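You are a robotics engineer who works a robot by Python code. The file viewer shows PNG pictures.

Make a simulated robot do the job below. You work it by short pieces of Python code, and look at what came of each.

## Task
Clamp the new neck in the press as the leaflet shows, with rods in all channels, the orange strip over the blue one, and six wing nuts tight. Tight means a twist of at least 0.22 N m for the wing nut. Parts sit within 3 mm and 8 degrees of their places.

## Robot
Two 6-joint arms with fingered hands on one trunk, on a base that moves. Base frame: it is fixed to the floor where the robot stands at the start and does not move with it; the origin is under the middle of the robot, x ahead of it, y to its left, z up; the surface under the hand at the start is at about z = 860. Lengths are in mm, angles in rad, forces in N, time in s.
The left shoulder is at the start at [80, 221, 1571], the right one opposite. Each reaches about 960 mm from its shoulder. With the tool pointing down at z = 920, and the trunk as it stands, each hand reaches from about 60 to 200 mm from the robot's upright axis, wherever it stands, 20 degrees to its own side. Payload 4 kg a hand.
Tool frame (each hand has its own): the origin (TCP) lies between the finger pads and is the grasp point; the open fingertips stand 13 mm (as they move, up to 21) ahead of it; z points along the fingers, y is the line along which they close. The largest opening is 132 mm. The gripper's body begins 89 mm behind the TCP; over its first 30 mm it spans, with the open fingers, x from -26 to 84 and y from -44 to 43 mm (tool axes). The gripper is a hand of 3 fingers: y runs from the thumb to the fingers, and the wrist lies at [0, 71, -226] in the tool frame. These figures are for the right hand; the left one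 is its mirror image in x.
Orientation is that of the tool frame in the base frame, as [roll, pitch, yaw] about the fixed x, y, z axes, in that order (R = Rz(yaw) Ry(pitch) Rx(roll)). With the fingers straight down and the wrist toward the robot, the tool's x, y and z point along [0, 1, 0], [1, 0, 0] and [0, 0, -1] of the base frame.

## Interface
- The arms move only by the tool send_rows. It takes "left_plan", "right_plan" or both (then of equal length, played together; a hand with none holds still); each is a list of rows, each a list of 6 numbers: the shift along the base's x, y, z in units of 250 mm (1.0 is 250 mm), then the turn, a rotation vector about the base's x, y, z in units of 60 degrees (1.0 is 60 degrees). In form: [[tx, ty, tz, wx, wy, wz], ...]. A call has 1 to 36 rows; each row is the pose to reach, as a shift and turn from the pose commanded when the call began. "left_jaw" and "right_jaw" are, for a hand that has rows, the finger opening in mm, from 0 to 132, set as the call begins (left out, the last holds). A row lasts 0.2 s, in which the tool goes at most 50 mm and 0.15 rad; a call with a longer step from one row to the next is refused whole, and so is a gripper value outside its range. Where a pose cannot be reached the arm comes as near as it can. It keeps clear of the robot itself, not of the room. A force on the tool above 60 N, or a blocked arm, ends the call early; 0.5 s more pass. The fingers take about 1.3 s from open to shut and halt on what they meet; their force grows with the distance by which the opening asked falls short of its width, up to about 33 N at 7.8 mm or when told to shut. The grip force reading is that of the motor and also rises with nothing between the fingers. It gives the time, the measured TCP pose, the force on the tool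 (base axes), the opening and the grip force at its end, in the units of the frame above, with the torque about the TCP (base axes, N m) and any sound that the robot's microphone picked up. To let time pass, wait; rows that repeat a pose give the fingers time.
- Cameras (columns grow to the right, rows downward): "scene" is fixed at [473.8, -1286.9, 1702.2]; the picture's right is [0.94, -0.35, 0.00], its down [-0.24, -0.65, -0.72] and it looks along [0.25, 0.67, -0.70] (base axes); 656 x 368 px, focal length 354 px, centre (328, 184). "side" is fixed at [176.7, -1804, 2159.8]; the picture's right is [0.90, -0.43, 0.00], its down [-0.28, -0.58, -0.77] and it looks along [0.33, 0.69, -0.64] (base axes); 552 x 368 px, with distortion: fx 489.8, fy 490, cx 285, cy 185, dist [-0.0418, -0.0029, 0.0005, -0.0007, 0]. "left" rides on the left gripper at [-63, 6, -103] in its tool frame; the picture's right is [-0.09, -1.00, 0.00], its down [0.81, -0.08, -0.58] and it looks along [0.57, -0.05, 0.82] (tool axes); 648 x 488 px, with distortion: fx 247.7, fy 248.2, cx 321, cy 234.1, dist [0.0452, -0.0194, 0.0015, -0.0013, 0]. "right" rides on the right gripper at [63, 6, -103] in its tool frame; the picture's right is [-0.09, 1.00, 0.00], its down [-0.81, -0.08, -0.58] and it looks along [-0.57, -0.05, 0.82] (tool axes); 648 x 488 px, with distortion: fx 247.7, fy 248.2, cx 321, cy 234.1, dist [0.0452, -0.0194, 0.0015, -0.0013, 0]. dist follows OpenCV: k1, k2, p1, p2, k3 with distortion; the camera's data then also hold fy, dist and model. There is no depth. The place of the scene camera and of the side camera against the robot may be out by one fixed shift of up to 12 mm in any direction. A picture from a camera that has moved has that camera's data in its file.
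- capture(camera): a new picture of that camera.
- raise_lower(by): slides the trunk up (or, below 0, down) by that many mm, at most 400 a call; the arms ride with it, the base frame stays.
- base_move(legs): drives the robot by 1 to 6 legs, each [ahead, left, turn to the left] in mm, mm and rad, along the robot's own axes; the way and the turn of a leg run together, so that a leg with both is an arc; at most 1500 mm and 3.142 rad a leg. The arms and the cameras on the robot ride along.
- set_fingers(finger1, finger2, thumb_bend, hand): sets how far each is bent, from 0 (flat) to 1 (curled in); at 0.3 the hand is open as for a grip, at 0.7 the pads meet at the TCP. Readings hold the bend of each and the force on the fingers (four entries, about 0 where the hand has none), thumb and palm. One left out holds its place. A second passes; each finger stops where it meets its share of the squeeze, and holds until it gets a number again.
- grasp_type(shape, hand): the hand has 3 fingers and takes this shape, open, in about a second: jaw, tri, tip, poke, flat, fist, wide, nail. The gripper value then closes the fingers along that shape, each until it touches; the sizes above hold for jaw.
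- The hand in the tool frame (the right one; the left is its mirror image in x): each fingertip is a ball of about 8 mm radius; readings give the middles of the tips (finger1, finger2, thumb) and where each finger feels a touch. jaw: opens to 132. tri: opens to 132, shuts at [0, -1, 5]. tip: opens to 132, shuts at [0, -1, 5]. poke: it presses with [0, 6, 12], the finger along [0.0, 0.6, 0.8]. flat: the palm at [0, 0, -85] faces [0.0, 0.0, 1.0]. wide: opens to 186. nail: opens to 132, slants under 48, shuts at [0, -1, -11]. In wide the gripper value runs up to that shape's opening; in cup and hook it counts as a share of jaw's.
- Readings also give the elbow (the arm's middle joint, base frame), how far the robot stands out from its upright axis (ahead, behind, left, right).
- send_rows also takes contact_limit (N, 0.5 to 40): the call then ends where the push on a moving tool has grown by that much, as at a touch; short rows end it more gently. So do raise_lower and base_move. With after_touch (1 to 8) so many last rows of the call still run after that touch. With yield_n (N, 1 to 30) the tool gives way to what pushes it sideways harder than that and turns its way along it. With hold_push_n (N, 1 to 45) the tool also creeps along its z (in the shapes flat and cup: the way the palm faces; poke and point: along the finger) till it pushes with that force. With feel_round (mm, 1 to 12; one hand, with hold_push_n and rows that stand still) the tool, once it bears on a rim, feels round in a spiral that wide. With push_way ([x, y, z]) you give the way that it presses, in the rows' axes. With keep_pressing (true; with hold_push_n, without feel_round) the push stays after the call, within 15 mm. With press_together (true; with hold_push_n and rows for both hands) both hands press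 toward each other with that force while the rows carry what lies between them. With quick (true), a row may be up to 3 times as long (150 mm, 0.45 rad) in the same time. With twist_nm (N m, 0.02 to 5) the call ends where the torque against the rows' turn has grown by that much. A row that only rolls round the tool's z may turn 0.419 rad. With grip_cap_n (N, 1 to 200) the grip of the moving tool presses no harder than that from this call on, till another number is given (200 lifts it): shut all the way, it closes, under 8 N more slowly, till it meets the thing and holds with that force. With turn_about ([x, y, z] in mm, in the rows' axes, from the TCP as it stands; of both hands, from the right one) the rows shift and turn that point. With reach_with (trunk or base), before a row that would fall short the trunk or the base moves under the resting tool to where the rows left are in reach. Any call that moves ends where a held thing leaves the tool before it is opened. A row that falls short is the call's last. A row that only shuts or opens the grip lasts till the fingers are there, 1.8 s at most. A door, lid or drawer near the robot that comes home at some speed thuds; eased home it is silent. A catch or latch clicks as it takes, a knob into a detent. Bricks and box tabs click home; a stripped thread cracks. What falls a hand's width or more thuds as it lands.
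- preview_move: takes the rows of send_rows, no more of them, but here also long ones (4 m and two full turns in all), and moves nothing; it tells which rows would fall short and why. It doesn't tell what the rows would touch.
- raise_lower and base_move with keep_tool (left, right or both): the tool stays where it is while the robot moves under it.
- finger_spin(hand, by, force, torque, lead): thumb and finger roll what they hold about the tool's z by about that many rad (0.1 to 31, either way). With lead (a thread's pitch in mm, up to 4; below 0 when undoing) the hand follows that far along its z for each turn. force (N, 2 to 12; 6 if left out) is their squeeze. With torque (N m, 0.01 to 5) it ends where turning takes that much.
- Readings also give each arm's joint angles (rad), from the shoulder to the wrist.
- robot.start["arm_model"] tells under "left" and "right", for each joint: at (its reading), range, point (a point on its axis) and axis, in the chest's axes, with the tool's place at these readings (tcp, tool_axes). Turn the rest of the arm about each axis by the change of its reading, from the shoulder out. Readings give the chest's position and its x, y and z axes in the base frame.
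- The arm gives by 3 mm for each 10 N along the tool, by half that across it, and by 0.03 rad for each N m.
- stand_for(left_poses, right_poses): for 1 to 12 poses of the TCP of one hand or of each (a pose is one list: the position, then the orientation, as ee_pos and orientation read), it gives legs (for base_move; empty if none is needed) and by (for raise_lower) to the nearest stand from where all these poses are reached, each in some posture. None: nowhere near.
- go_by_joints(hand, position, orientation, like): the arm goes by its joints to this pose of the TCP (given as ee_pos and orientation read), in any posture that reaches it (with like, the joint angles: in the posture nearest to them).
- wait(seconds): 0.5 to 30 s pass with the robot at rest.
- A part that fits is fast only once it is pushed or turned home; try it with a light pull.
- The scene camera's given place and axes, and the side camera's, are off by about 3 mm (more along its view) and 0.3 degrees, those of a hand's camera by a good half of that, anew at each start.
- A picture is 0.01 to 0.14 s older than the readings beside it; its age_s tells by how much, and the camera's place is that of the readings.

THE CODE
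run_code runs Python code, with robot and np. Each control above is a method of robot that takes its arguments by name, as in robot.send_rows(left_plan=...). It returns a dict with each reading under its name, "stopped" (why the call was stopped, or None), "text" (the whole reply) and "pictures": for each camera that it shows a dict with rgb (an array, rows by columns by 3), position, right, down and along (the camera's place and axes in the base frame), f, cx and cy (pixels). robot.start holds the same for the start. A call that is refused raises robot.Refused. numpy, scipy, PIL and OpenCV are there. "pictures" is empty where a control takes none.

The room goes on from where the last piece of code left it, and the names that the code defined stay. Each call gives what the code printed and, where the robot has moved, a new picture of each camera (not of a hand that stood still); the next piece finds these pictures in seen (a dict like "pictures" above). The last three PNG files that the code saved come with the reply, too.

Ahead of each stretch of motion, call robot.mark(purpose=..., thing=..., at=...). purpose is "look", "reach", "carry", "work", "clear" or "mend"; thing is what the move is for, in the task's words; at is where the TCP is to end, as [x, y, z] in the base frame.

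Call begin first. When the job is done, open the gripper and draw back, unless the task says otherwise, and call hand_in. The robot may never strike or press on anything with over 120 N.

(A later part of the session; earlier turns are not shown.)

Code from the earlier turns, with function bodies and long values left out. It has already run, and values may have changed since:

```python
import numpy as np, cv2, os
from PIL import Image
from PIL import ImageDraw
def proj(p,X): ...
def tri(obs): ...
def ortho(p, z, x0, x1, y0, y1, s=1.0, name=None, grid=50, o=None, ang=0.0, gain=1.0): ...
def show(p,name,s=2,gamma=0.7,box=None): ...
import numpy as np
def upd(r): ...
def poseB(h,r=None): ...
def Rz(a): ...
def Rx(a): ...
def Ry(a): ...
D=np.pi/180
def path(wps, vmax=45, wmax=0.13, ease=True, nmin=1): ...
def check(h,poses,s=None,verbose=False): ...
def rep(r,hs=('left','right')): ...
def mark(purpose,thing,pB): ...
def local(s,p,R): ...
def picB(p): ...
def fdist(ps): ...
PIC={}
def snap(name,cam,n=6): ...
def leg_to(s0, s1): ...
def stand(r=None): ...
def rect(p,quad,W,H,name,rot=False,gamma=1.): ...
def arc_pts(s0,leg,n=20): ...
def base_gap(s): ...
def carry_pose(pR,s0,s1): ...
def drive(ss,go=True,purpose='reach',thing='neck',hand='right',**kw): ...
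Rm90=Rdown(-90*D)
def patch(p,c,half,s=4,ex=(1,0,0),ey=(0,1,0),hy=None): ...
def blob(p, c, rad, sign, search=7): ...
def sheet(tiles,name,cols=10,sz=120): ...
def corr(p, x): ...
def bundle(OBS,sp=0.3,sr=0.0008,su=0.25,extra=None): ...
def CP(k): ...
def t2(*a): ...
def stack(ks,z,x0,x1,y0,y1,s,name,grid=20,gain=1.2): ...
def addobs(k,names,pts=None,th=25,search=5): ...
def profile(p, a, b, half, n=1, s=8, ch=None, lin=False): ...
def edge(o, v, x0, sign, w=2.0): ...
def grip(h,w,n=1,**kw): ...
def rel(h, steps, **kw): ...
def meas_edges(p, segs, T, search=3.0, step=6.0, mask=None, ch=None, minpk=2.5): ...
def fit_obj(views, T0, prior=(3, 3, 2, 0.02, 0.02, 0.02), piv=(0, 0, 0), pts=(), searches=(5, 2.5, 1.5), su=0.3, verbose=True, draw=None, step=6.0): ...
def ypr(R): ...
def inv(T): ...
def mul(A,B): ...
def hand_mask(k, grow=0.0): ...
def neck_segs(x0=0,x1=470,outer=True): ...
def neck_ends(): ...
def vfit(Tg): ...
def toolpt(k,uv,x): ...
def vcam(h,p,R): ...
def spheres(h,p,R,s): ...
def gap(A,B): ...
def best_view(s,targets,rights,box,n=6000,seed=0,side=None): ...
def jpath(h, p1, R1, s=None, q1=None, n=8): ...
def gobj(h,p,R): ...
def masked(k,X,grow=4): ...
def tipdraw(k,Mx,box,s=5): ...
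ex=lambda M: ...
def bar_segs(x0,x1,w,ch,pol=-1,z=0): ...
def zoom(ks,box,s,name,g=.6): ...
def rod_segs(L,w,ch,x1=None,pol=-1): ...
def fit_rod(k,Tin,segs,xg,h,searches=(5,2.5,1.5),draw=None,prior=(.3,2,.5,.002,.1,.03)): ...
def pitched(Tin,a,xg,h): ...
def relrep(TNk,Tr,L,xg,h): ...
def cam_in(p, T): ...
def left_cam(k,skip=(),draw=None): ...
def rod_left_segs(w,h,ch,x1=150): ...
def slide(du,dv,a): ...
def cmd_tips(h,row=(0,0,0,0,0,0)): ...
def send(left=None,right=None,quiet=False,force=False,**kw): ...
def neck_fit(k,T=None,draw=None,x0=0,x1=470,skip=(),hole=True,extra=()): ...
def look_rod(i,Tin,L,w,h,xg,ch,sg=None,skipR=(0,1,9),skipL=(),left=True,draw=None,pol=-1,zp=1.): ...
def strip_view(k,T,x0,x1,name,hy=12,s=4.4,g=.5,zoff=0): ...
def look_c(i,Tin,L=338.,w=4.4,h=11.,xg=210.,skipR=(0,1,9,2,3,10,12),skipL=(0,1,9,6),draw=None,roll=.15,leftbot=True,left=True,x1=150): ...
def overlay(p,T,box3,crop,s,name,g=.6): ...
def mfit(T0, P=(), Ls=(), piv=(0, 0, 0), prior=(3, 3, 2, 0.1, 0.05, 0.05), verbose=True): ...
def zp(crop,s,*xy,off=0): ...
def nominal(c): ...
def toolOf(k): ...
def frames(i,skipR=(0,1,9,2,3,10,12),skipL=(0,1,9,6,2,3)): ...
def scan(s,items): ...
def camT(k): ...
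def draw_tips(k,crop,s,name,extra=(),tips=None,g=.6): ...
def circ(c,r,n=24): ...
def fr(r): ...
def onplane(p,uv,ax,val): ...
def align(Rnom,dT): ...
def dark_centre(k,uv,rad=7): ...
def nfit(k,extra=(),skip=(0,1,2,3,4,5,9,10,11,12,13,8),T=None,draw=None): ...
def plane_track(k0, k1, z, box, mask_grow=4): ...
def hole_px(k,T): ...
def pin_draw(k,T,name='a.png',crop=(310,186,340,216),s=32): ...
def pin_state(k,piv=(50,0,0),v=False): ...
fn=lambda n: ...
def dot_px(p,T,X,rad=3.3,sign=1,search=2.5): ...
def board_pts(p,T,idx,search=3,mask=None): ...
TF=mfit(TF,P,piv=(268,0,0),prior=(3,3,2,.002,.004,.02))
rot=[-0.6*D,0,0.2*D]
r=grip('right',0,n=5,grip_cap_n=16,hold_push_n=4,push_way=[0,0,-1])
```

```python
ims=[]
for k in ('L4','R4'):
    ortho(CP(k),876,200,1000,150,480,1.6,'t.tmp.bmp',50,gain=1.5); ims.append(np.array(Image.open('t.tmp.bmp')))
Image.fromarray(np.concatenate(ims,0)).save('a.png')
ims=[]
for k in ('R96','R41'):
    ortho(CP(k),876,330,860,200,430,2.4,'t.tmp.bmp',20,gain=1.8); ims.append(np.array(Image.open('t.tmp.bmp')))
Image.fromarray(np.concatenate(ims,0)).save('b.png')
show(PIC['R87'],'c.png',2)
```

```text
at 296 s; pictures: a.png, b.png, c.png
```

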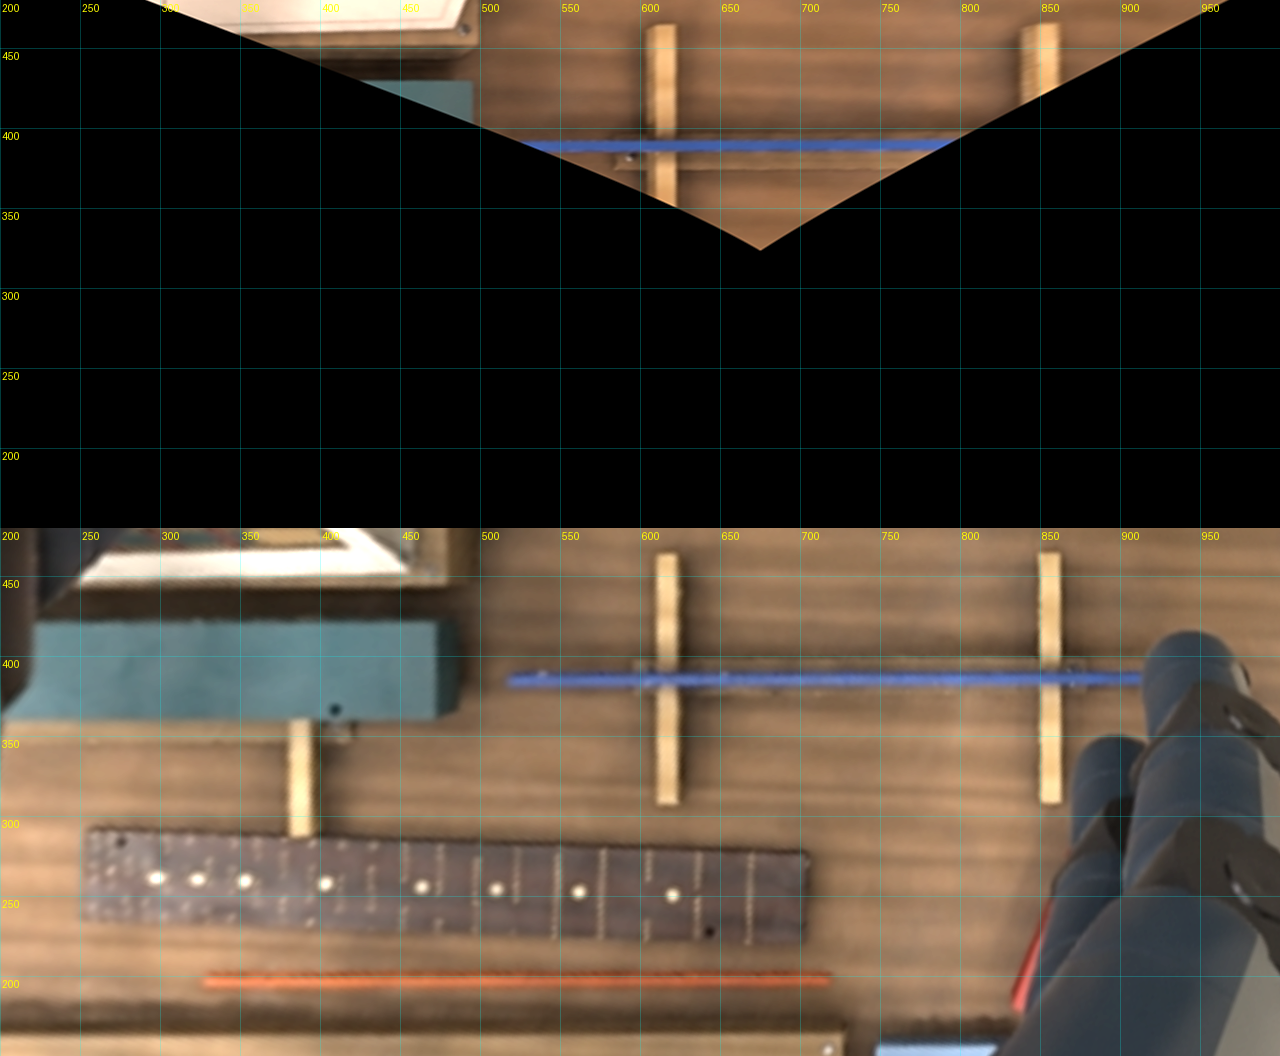

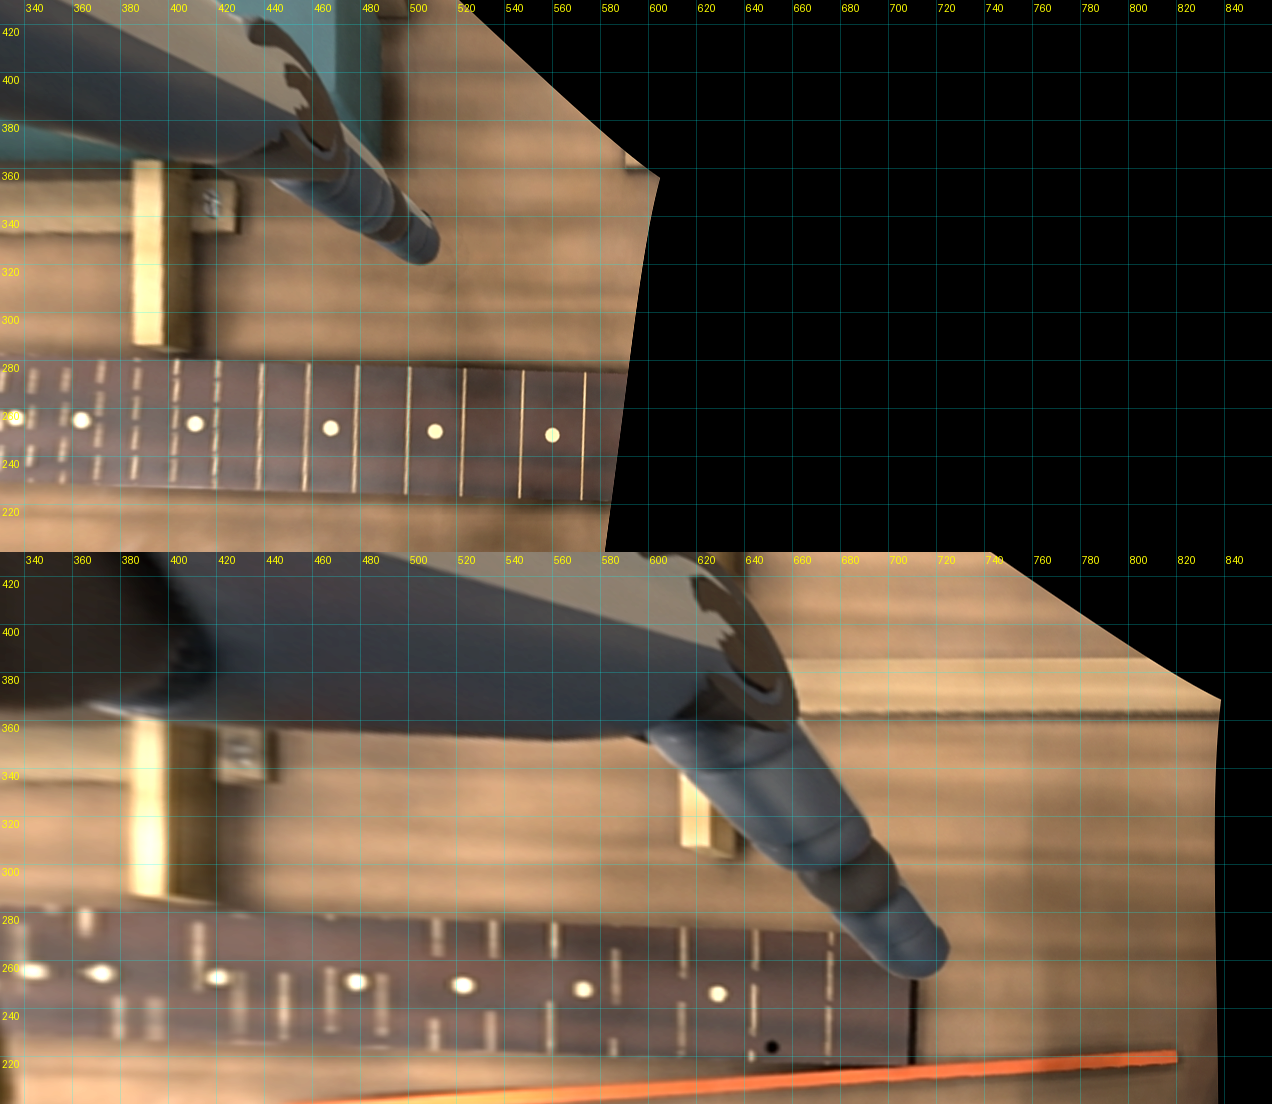

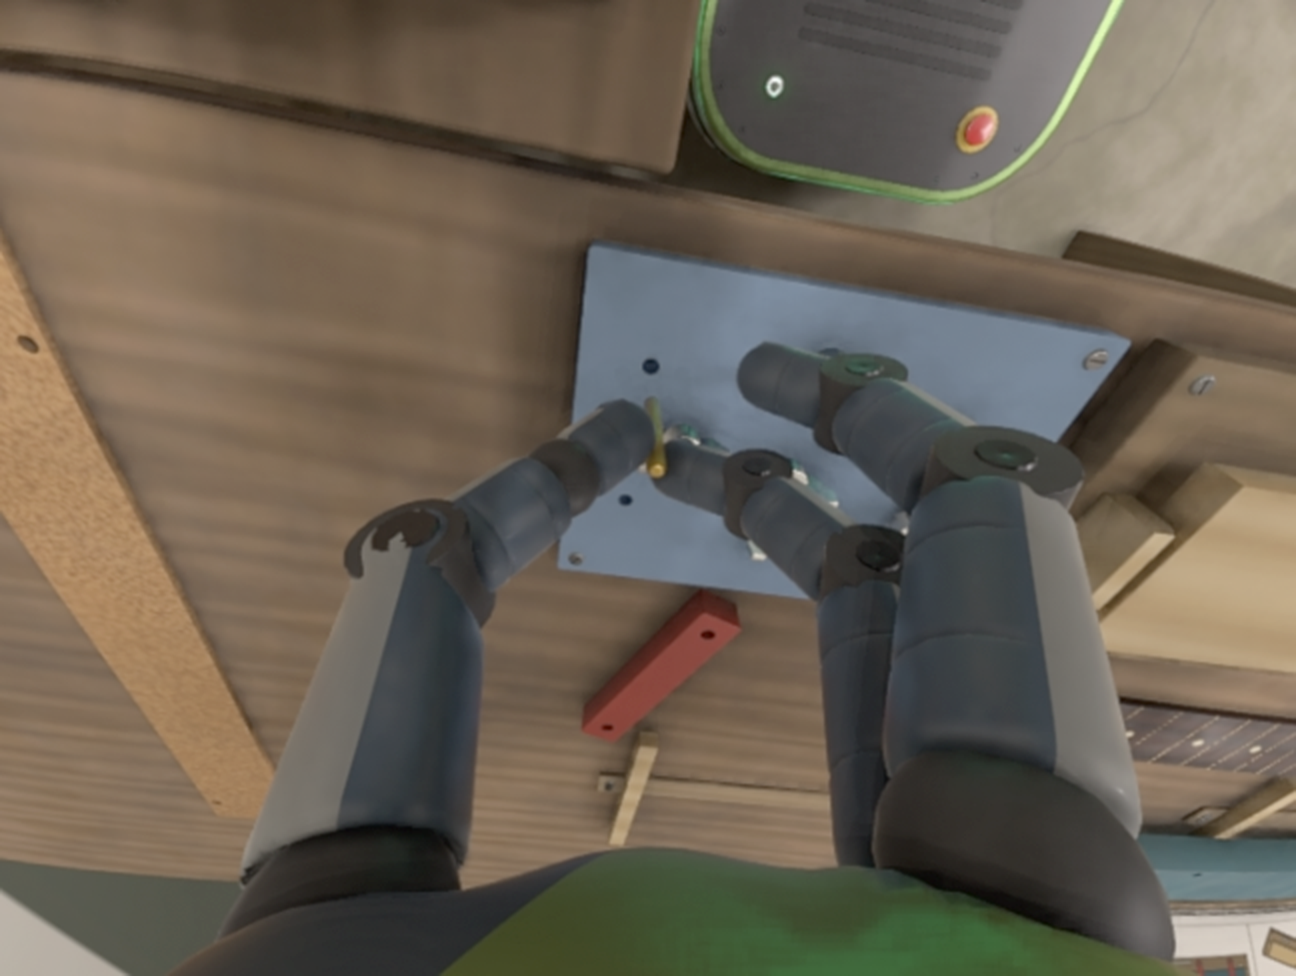

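```python
mark('carry','fretboard',[312,90,925])
def inhand(k,T0,idx=range(0,7),prior=(3,3,3,.01,.03,.03),search=3):
    p=camT(k); P=board_pts(p,T0,idx,search); T=mfit(T0,P,piv=(268,0,0),prior=prior,verbose=False)
    print(k,'board(268) in tool',T[0]+T[1]@[268,0,0],'ypr',ypr(T[1]),'n',len(P)); return T
Ti=inhand('R99',mul(inv(toolOf('R99')),TF))
r=rel('right',[[0,0,2],[0,0,4.5],[0,0,7],[0,0,9],[0,0,9]]); fr(r)
snap('R100','right',6); snap('L100','left',6); show(PIC['R100'],'a.png',2); zoom(['L93','L100'],(150,170,260,250),6,'b.png')
```

```text
R99 board(268) in tool [ 1.69 -0.49  7.74] ypr [   0.23    0.27 -179.77] n 7
STOPPED: stopped in row 5 (right hand): the held thing left the tool; the commanded pose is now the measured one
right p [504.63 250.2  880.4 ] yaw -91.63 z [   -6.    -7. -1000.] F [-0.09  0.05 -0.1 ] T [0.02 0.01 0.  ] w 29.1 gf 12.2
stand [ 433.25 -184.14   89.92 1485.8 ] t 297.1
297.1 [[11.9, 19.9, 2.6], [-12.4, 19.3, 3.4], [-0.2, -17.7, 1.7]] [0.64, 0.64, 0.62] [0.0, 0.0, 0.0, 0.0, 0.0, 0.0] None [-0.09  0.05 -0.1 ]
at 298 s; pictures: scene, right, side, a.png, b.png
```

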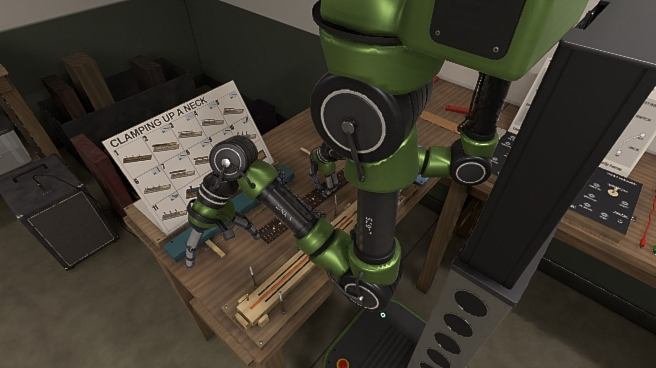

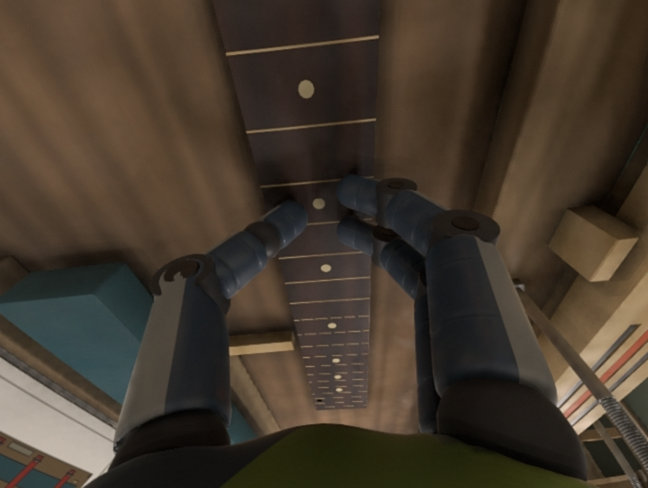

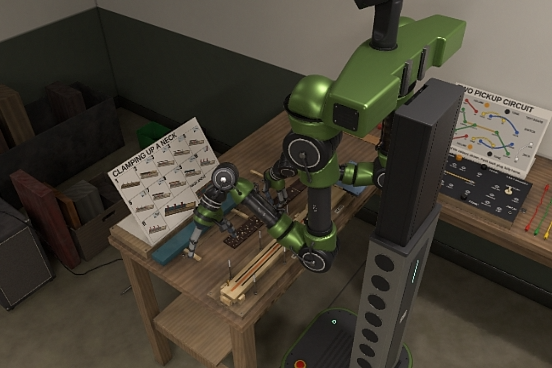

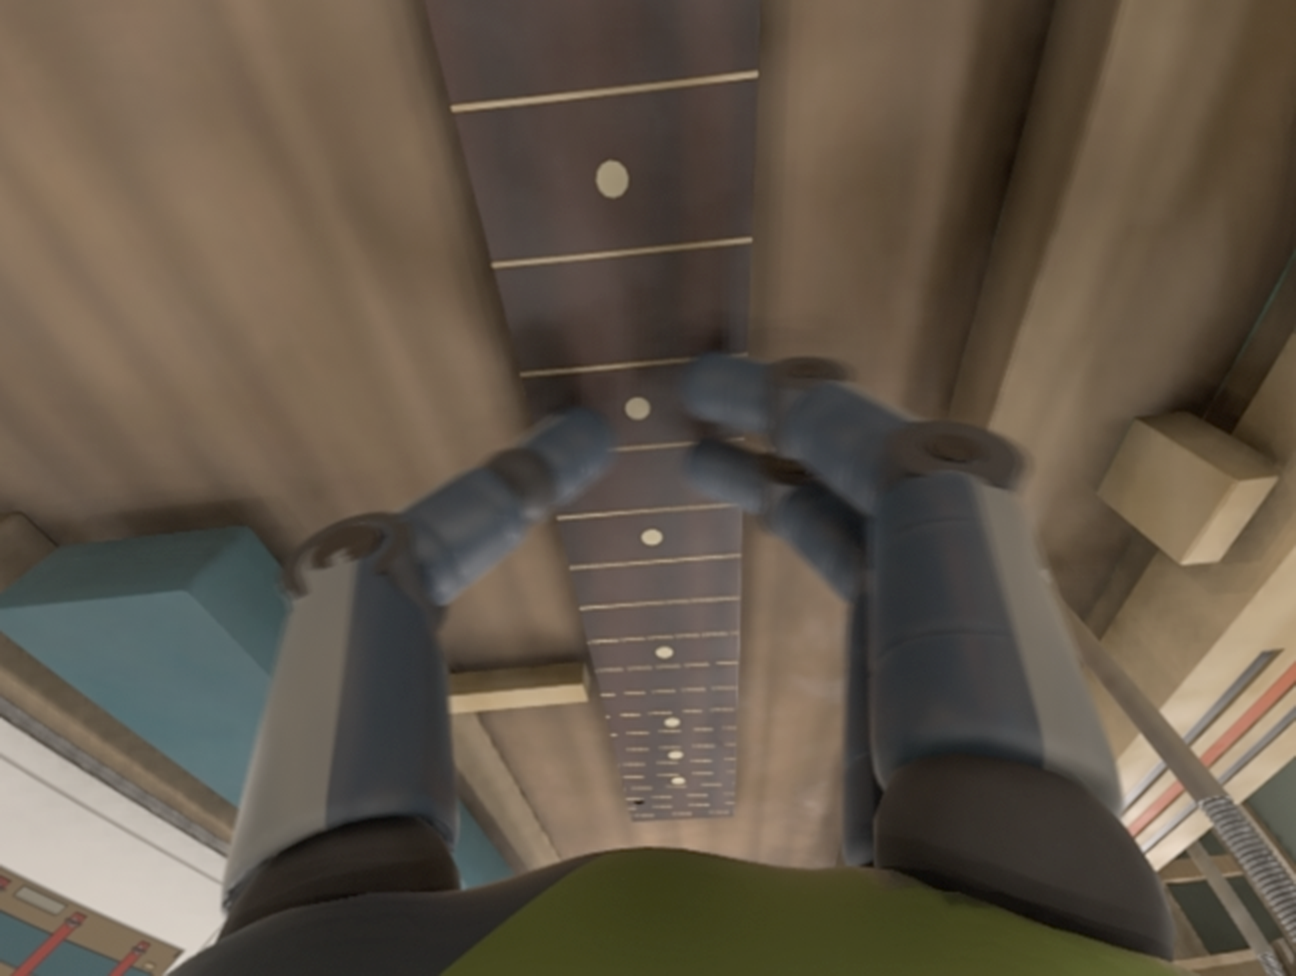

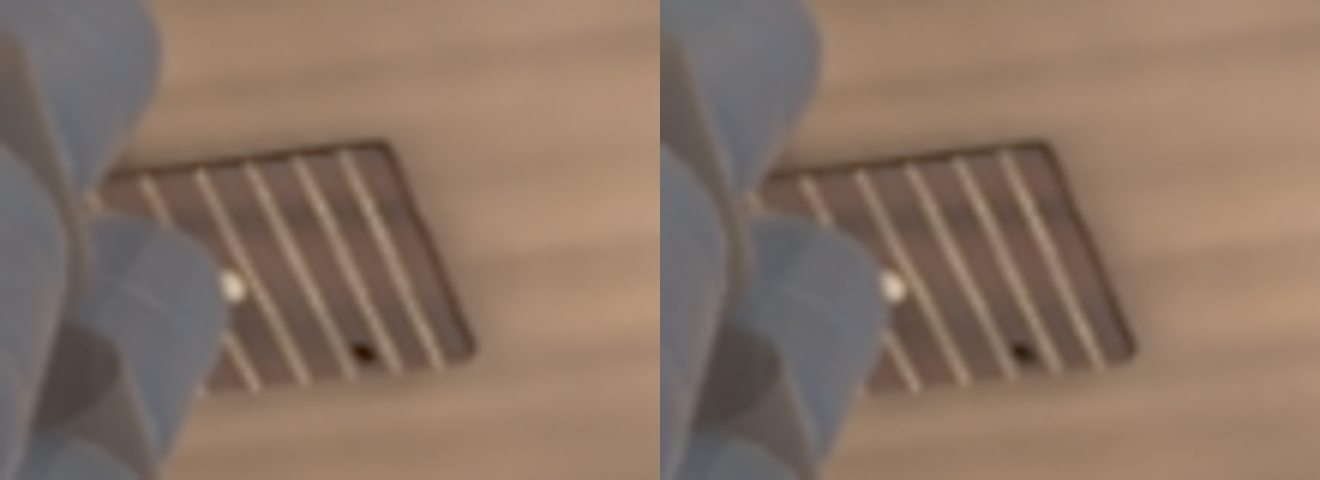

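```python
for k in ('R96','R97','R62','R93'):
    print(k,PIC[k]['st']['right_shape'],PIC[k]['st']['right_width'],PIC[k]['st']['right_fingertips'])
ims=[]
for k in ('R62','R93','R97','R96'):
    # side view of the plane x=+21 (outer face of finger 1), y to the right, z down
    p=camT(k); ys=np.arange(-10,100,1/6); zs=np.arange(-70,22,1/6); Y,Z=np.meshgrid(ys,zs); uv=proj(p,np.stack([np.full_like(Y,20.5),Y,Z],-1)).astype(np.float32)
    im=cv2.remap(p['rgb'],uv[...,0],uv[...,1],cv2.INTER_CUBIC); I=Image.fromarray((255*(im/255.)**.55).astype(np.uint8)); d=ImageDraw.Draw(I,'RGBA')
    for y in range(-10,100,10): d.line([((y+10)*6,0),((y+10)*6,600)],fill=(0,255,255,60)); d.text(((y+10)*6+2,2),str(y),fill=(255,255,0))
    for z in range(-70,22,10): d.line([(0,(z+70)*6),(700,(z+70)*6)],fill=(0,255,255,60)); d.text((2,(z+70)*6+2),str(z),fill=(255,255,0))
    t=PIC[k]['st']['right_fingertips'][0]; cx,cz=(t[1]+10)*6,(t[2]+70)*6; d.ellipse([cx-48,cz-48,cx+48,cz+48],outline=(0,255,0))
    ims.append(np.array(I))
Image.fromarray(np.concatenate([np.concatenate(ims[:2],1),np.concatenate(ims[2:],1)],0)).save('a.png')
print(tri([(CP('R87'),np.array([672,174])/2-.5),(CP('R85'),np.array([346,93.])),(CP('R84'),np.array([337,91.]))]))
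zoom(['R84','R85','R87'],(300,60,380,130),6,'b.png')
```

```text
R96 jaw 131.1 [[12.1, 68.1, 6.3], [-11.9, 67.5, 6.9], [-0.2, -73.2, 4.7]]
R97 jaw 64.1 [[11.8, 39.9, 5.7], [-11.7, 40.0, 5.4], [0.1, -40.6, 4.1]]
R62 nail 16.9 [[12.4, 16.6, -11.1], [-12.3, 16.8, -9.1], [0.3, -16.7, -12.5]]
R93 nail 70.1 [[11.7, 42.4, 4.1], [-13.1, 42.4, 4.6], [0.4, -43.3, 2.9]]
(array([908.84,  -9.52, 915.26]), [1.41, 1.38, 0.44])
at 298 s; pictures: a.png, b.png
```

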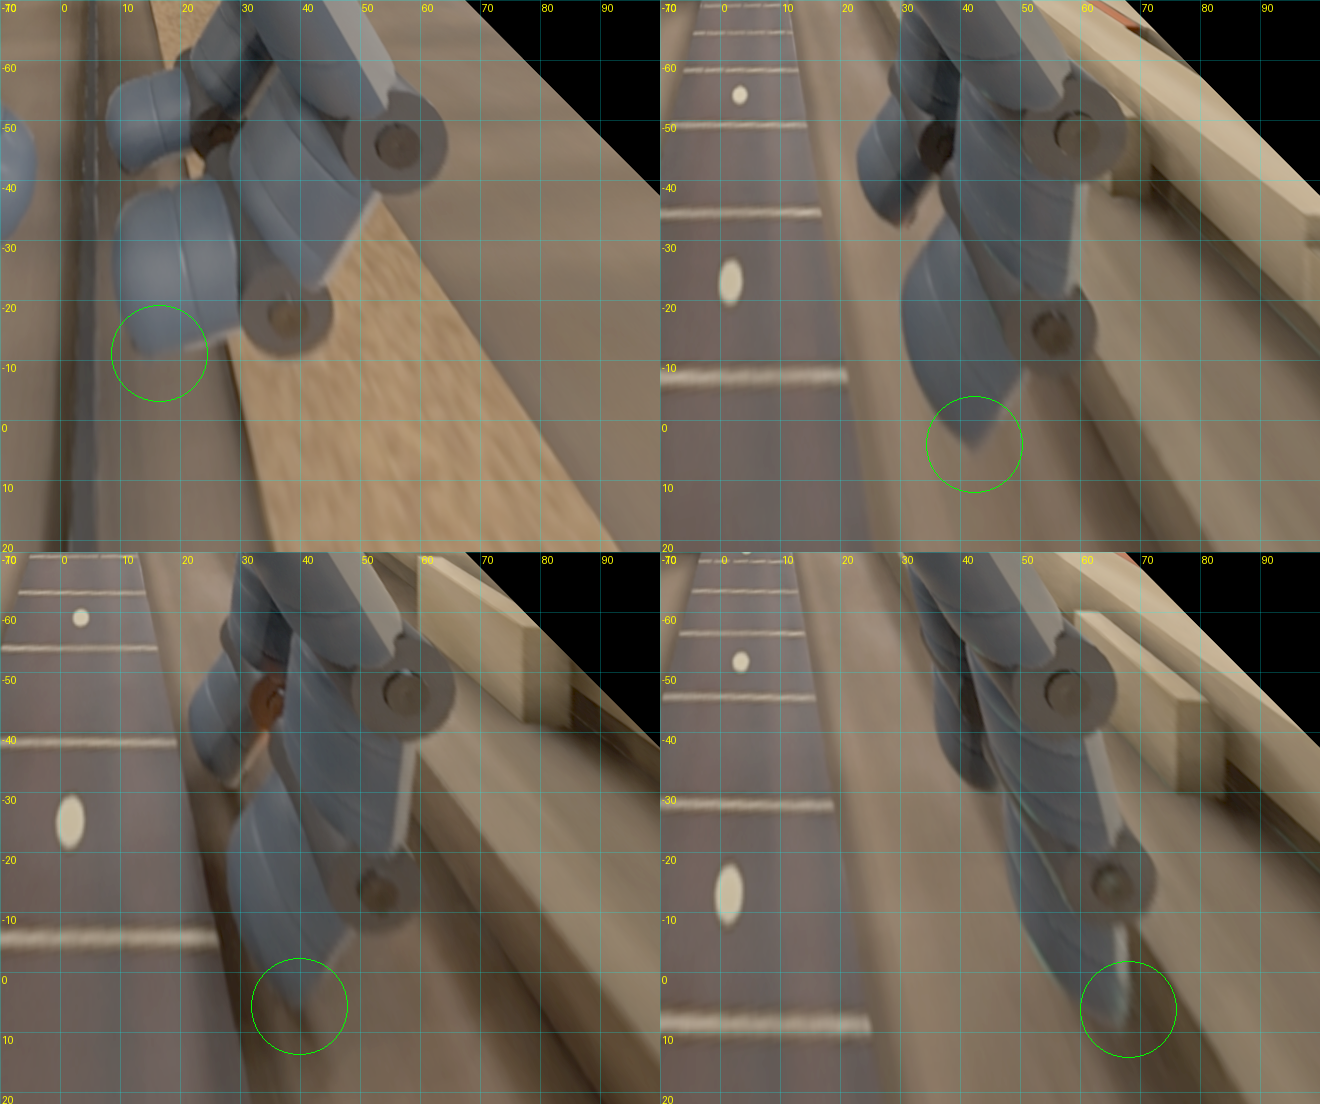

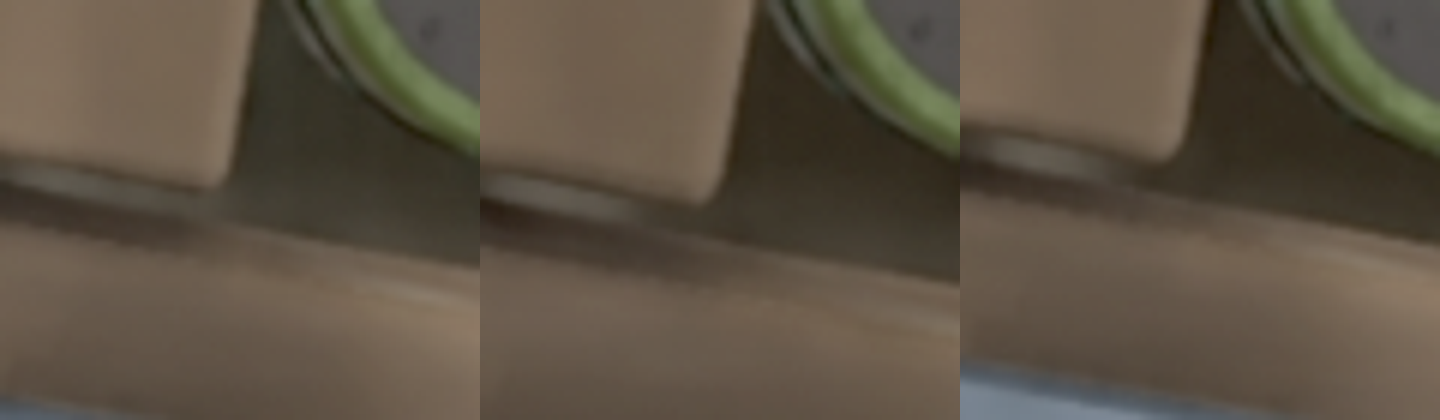

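```python
mark('mend','fretboard',[503,234,862])
p,R=poseB('right')
r=send(right=[(p+[0,0,8],R),(p+[0,-1,17],R)])
r=upd(robot.grasp_type(shape='nail',hand='right'))
RFr=Rz(-1.85*D)@Rx(11.9*D)@Rm90
p,R=poseB('right'); hov=np.array([503,234.,886.])
ps=path([(p,R),(hov+[0,6,8],Rz(-1.85*D)@Rx(8*D)@Rm90),(hov,RFr)],vmax=6,wmax=.05); print(len(ps))
r=send(right=ps,right_jaw=24,grip_cap_n=16); fr(r)
r=upd(robot.set_fingers(thumb_bend=0.40,hand='right')); fr(r)
snap('R101','right',6); draw_tips('R101',(150,130,450,300),4,'a.png')
```

```text
right p [503.08 248.99 896.4 ] yaw -91.63 z [   -6.    -7. -1000.] F [-0.31  0.28  0.5 ] T [ 0.03 -0.03  0.01] w 0.0 gf 15.8
stand [ 433.21 -184.01   89.92 1485.8 ] t 298.8
7
right p [503.07 233.69 884.  ] yaw -91.65 z [   4.  206. -979.] F [-0.35  0.41  0.  ] T [-0.02  0.03  0.02] w 26.9 gf 0.1
stand [ 433.29 -184.28   89.92 1485.8 ] t 301.8
301.8 [[12.4, 21.0, -10.7], [-11.7, 20.3, -11.4], [-0.4, -21.0, -12.5]] [0.68, 0.67, 0.48] [0.0, 0.0, 0.0, 0.0, 0.0, 0.0] None [-0.35  0.41  0.  ]
303.2 [[11.9, 19.7, -11.1], [-11.9, 20.6, -10.5], [0.0, -44.3, 1.8]] [0.68, 0.68, 0.48] [0.0, 0.1, 0.0, 0.0, 0.0, 0.1] None [-0.14 -0.26  0.1 ]
at 303 s; pictures: scene, right, side, a.png
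```

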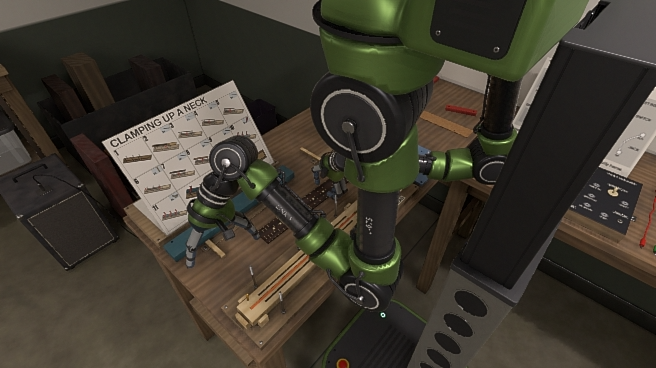

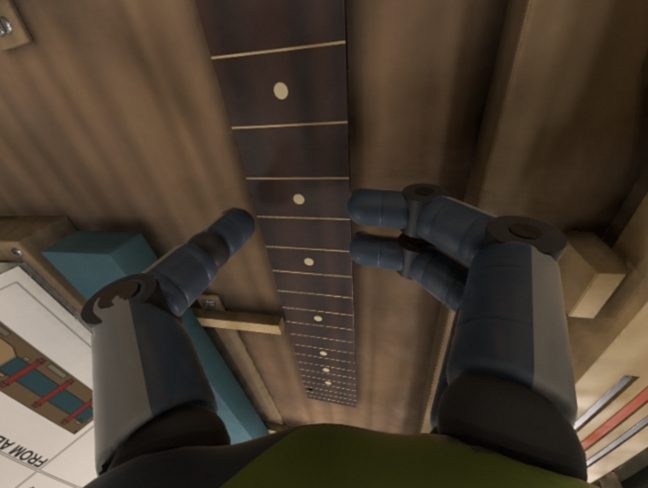

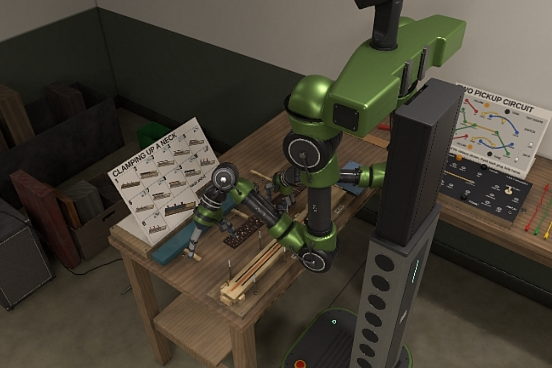

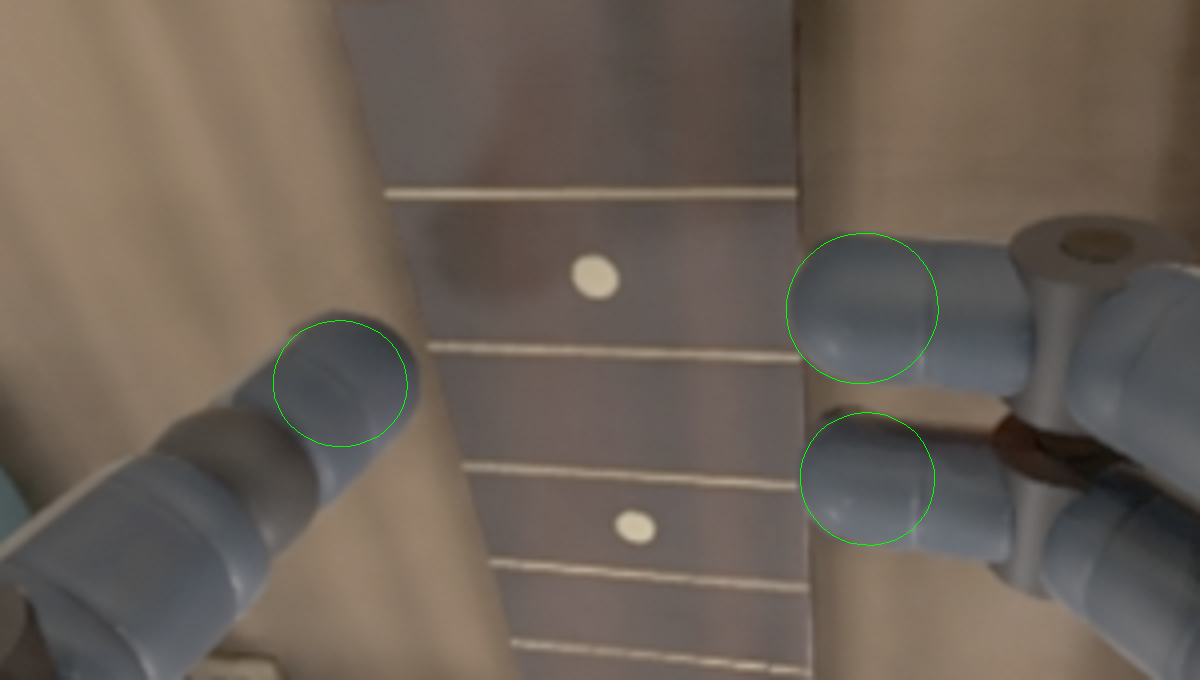

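```python
r=upd(robot.wait(seconds=0.8)); fr(r)
snap('R102','right',6); p=CP('R102'); P=board_pts(p,TF,range(1,7),5)
TF=mfit(TF,P,piv=(268,0,0),prior=(3,3,2,.002,.004,.02)); G=mul(inv(TF),toolOf('R102'))
for t in r['right_fingertips']: print(G[0]+G[1]@(np.array(t)+[0,.9,0]))
print(ypr(G[1]))
```

```text
304.0 [[11.9, 19.7, -11.1], [-11.9, 20.6, -10.5], [0.4, -58.8, 4.1]] [0.68, 0.68, 0.4] [0.0, 0.0, 0.1, 0.0, 0.0, 0.1] None [0.63 0.12 0.2 ]
  res/sig [-0.3 -0.2  0.8  0.4 -0.4 -0.3  0.1 -0.1 -0.3  0.2  0.2 -0. ] 
  dx [ 0.04 -0.57  1.8 ] drot [ 0.    0.05 -0.11]  sd [0.07 0.08 0.18 0.11 0.06 0.04]
[278.63 -39.62  24.98]
[254.83 -40.45  24.22]
[266.89  40.29  26.43]
[   0.17    0.04 -168.01]
at 304 s; pictures: scene, right, side
```

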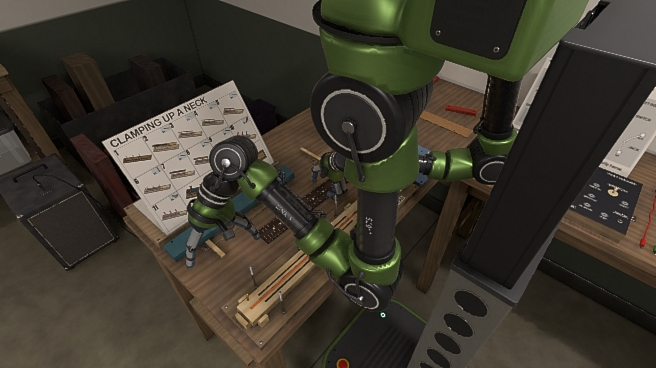

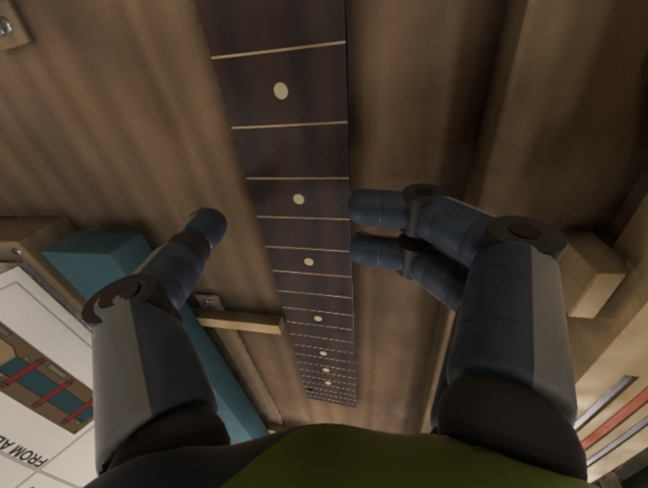

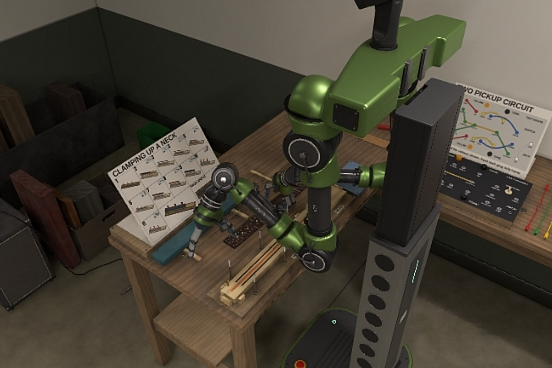

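```python
r=rel('right',[[0,.8,-6],[0,1.5,-13],[0,1.5,-18],[0,1.5,-20.5]])
r=rel('right',[[0,0,-2],[0,0,-2.5],[0,0,-2.5],[0,0,-2.5]],hold_push_n=5,push_way=[0,0,-1]); fr(r)
snap('R103','right',6); Ti=inhand('R103',mul(inv(toolOf('R103')),TF)); Tb=inv(Ti)
for t in r['right_fingertips']: print(Tb[0]+Tb[1]@(np.array(t)+[0,.9,0]))
if r['right_force'][2]>2.5:
    r=upd(robot.set_fingers(thumb_bend=0.56,hand='right')); fr(r)
    r=upd(robot.wait(seconds=0.6)); fr(r)
snap('R104','right',6); Ti=inhand('R104',Ti); Tb=inv(Ti)
for t in r['right_fingertips']: print(Tb[0]+Tb[1]@(np.array(t)+[0,.9,0]))
draw_tips('R104',(150,130,450,300),4,'a.png')
```

```text
right p [502.44 235.05 865.3 ] yaw -91.65 z [   4.  206. -979.] F [0.63 0.12 0.5 ] T [ 0.02  0.01 -0.03] w 65.7 gf 0.1
stand [ 433.38 -184.33   89.92 1485.8 ] t 305.2
right p [502.38 234.52 860.1 ] yaw -91.69 z [   6.  204. -979.] F [ 0.89 -1.95  5.9 ] T [-0.08 -0.02  0.05] w 65.0 gf 3.2
stand [ 434.18 -184.53   89.92 1486.4 ] t 306.1
  meanF [ 2.   -0.8   6.01]
306.1 [[12.0, 18.3, -12.3], [-11.6, 19.3, -12.0], [0.0, -59.1, 4.1]] [0.69, 0.69, 0.4] [3.0, 3.1, 0.0, 0.0, 0.5, 0.0] [[12.1, 21.8, -4.0], [-11.5, 21.1, -4.9], [-0.3, -56.5, 12.1]] [ 0.89 -1.95  5.9 ]
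R103 board(268) in tool [  1.93 -17.87  -3.07] ypr [  0.2    0.07 168.22] n 7
[278.21 -38.13   1.46]
[254.62 -39.14   0.97]
[265.92  40.94   1.21]
307.0 [[11.9, 19.6, -10.5], [-11.9, 19.5, -11.0], [0.2, -50.5, 5.0]] [0.68, 0.68, 0.45] [2.7, 2.2, 0.1, 0.0, 9.4, 0.0] [[12.2, 16.3, -6.0], [-11.0, 18.9, -6.0], [0.8, -48.9, 9.3]] [1.88 1.83 8.7 ]
307.6 [[11.9, 19.6, -10.5], [-11.9, 19.5, -11.0], [0.2, -50.5, 5.0]] [0.68, 0.68, 0.44] [1.8, 1.7, 0.1, 0.0, 9.2, 0.0] [[12.2, 16.1, -6.4], [-11.4, 16.9, -5.9], [0.1, -49.5, 10.8]] [0.69 2.35 8.7 ]
R104 board(268) in tool [  2.54 -14.04  -2.14] ypr [  0.16   0.18 168.22] n 7
[277.48 -35.49   1.11]
[253.69 -35.58   1.68]
[265.54  36.26   0.28]
at 308 s; pictures: scene, right, side, a.png
```

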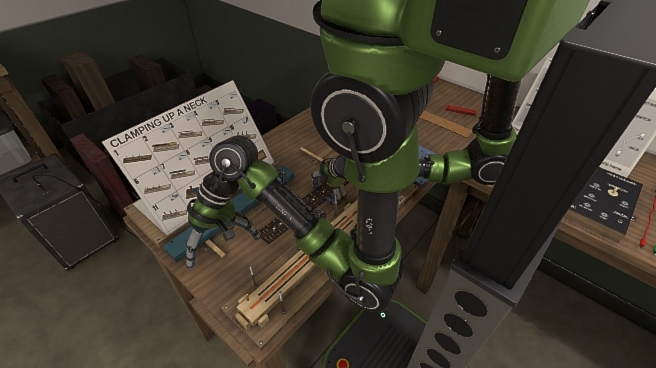

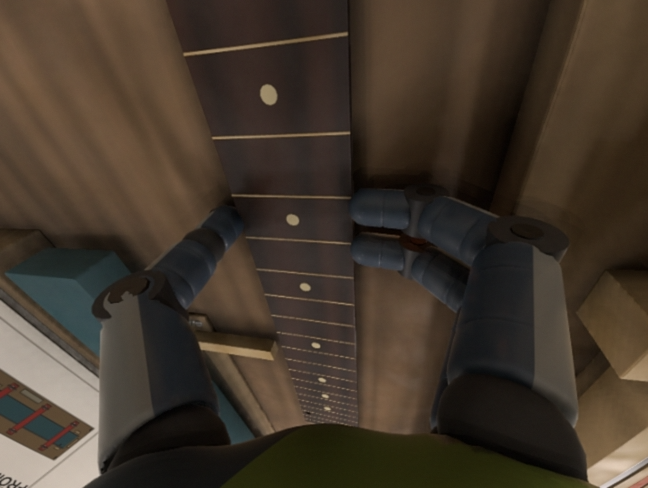

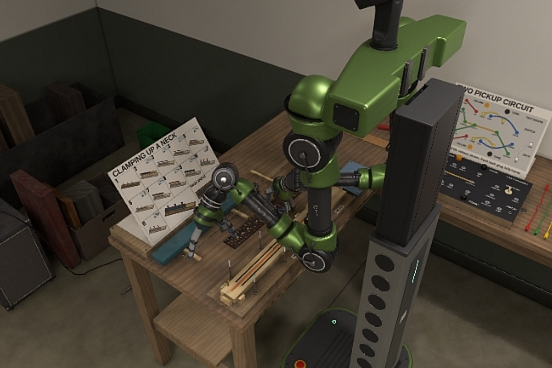

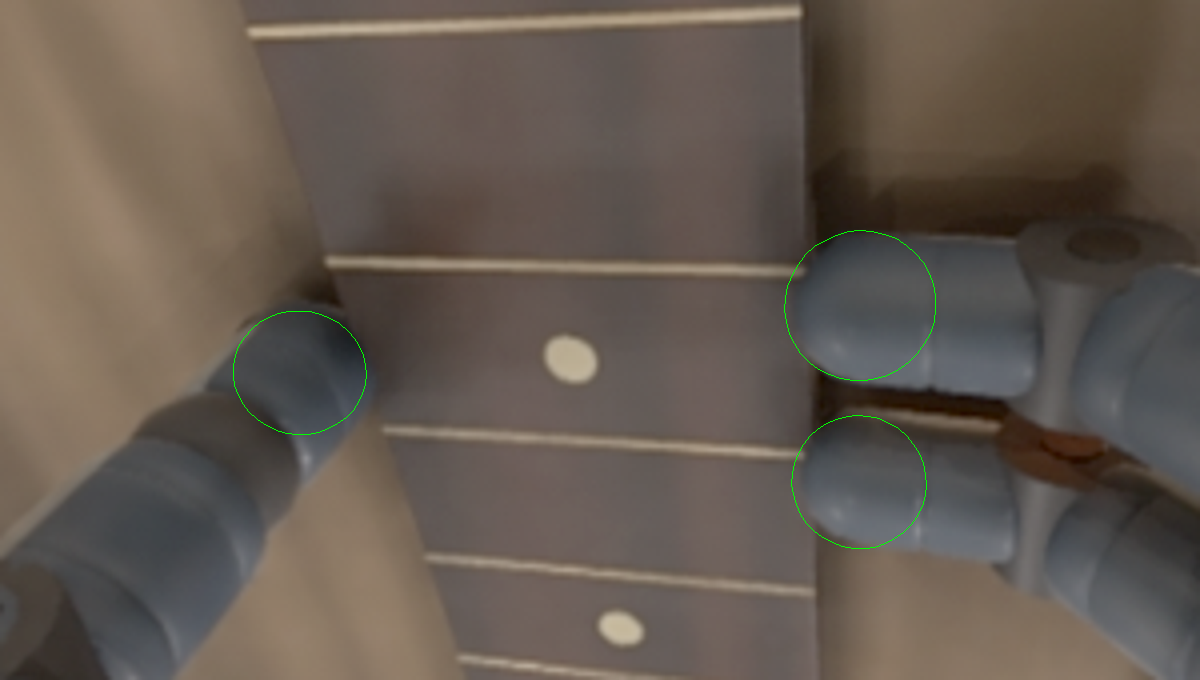

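```python
r=rel('right',[[0,0,1],[0,0,2],[0,0,2.3],[0,0,2.3]]); fr(r)
r=upd(robot.set_fingers(thumb_bend=0.56,hand='right')); fr(r)
snap('R105','right',6); Ti=inhand('R105',Ti); Tb=inv(Ti)
for t in r['right_fingertips']: print(Tb[0]+Tb[1]@(np.array(t)+[0,.9,0]))
```

```text
right p [501.76 234.85 862.6 ] yaw -91.67 z [   3.  213. -977.] F [-0.98  1.99  4.1 ] T [0.19 0.01 0.03] w 57.6 gf 4.9
stand [ 433.48 -183.93   89.93 1486.7 ] t 308.7
308.7 [[12.4, 20.8, -9.6], [-11.9, 21.3, -10.3], [0.2, -48.9, 5.5]] [0.67, 0.67, 0.43] [1.9, 1.2, 0.1, 0.0, 6.5, 0.0] [[12.3, 14.6, -5.4], [-10.8, 15.1, -7.2], [0.0, -47.3, 10.5]] [-0.98  1.99  4.1 ]
309.5 [[12.0, 22.1, -9.7], [-12.1, 23.2, -9.6], [-0.2, -46.5, 4.4]] [0.66, 0.66, 0.45] [4.3, 3.6, 0.0, 0.1, 12.5, 0.0] [[11.5, 17.5, -5.4], [-10.8, 18.4, -4.0], [0.5, -43.0, 7.6]] [-0.35  2.11  5.6 ]
R105 board(268) in tool [  2.33 -11.06  -1.08] ypr [  0.13   0.12 168.22] n 7
[277.77 -35.07   1.47]
[253.67 -36.19   1.19]
[265.38  34.93   1.7 ]
at 310 s; pictures: scene, side
```

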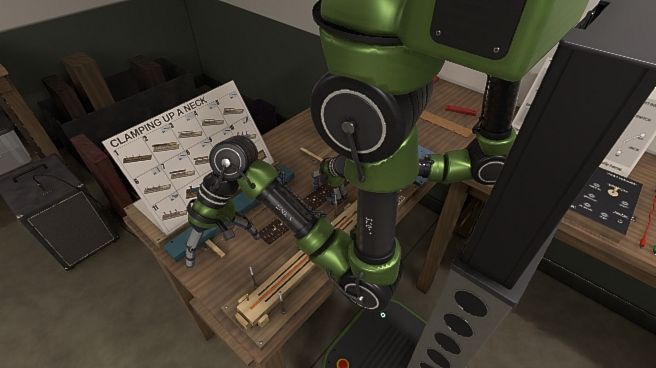

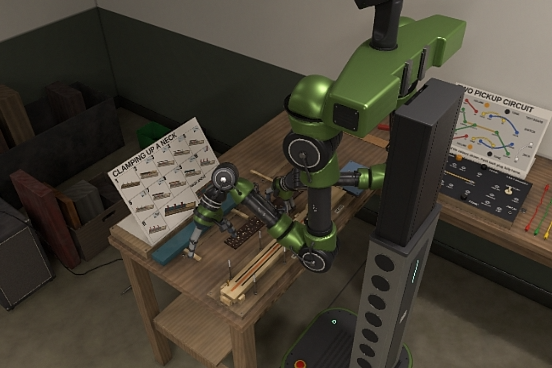

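```python
mark('carry','fretboard',[312,75,915])
r=rel('right',[[0,0,1.5],[0,0,3],[0,0,5],[0,0,8],[0,0,11],[0,0,11]]); fr(r); print(r['stopped'])
snap('R106','right',6); Ti=inhand('R106',Ti); Tb=inv(Ti)
for t in r['right_fingertips']: print(Tb[0]+Tb[1]@(np.array(t)+[0,.9,0]))
Tw=mul(toolOf('R106'),Ti); print([Tw[0]+Tw[1]@[x,0,-6] for x in (5,268,465)],ypr(Tw[1]))
draw_tips('R106',(150,130,450,300),4,'a.png')
```

```text
STOPPED: stopped in row 6 (right hand): the held thing left the tool; the commanded pose is now the measured one
right p [504.11 235.63 871.4 ] yaw -91.72 z [   3.  207. -978.] F [0.97 1.18 2.3 ] T [0.03 0.01 0.  ] w 37.8 gf 1.1
stand [ 433.7  -183.93   89.92 1486.7 ] t 311.4
311.4 [[12.1, 17.4, -10.6], [-12.1, 19.2, -11.1], [0.4, -31.2, 3.0]] [0.69, 0.69, 0.57] [0.0, 0.1, 0.0, 0.0, 2.7, 0.0] [None, None, [-1.1, -30.7, 12.9]] [0.97 1.18 2.3 ]
stopped in row 6 (right hand): the held thing left the tool; the commanded pose is now the measured one
R106 board(268) in tool [ 2.67 -6.96  0.55] ypr [  2.16  -0.29 168.22] n 7
[278.32 -26.65   5.89]
[254.2  -29.38   5.7 ]
[264.87  23.25   2.34]
[array([243.31, 259.67, 870.87]), array([505.72, 242.42, 867.09]), array([702.27, 229.5 , 864.25])] [-3.76  0.82  0.25]
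at 311 s; pictures: scene, right, side, a.png
```

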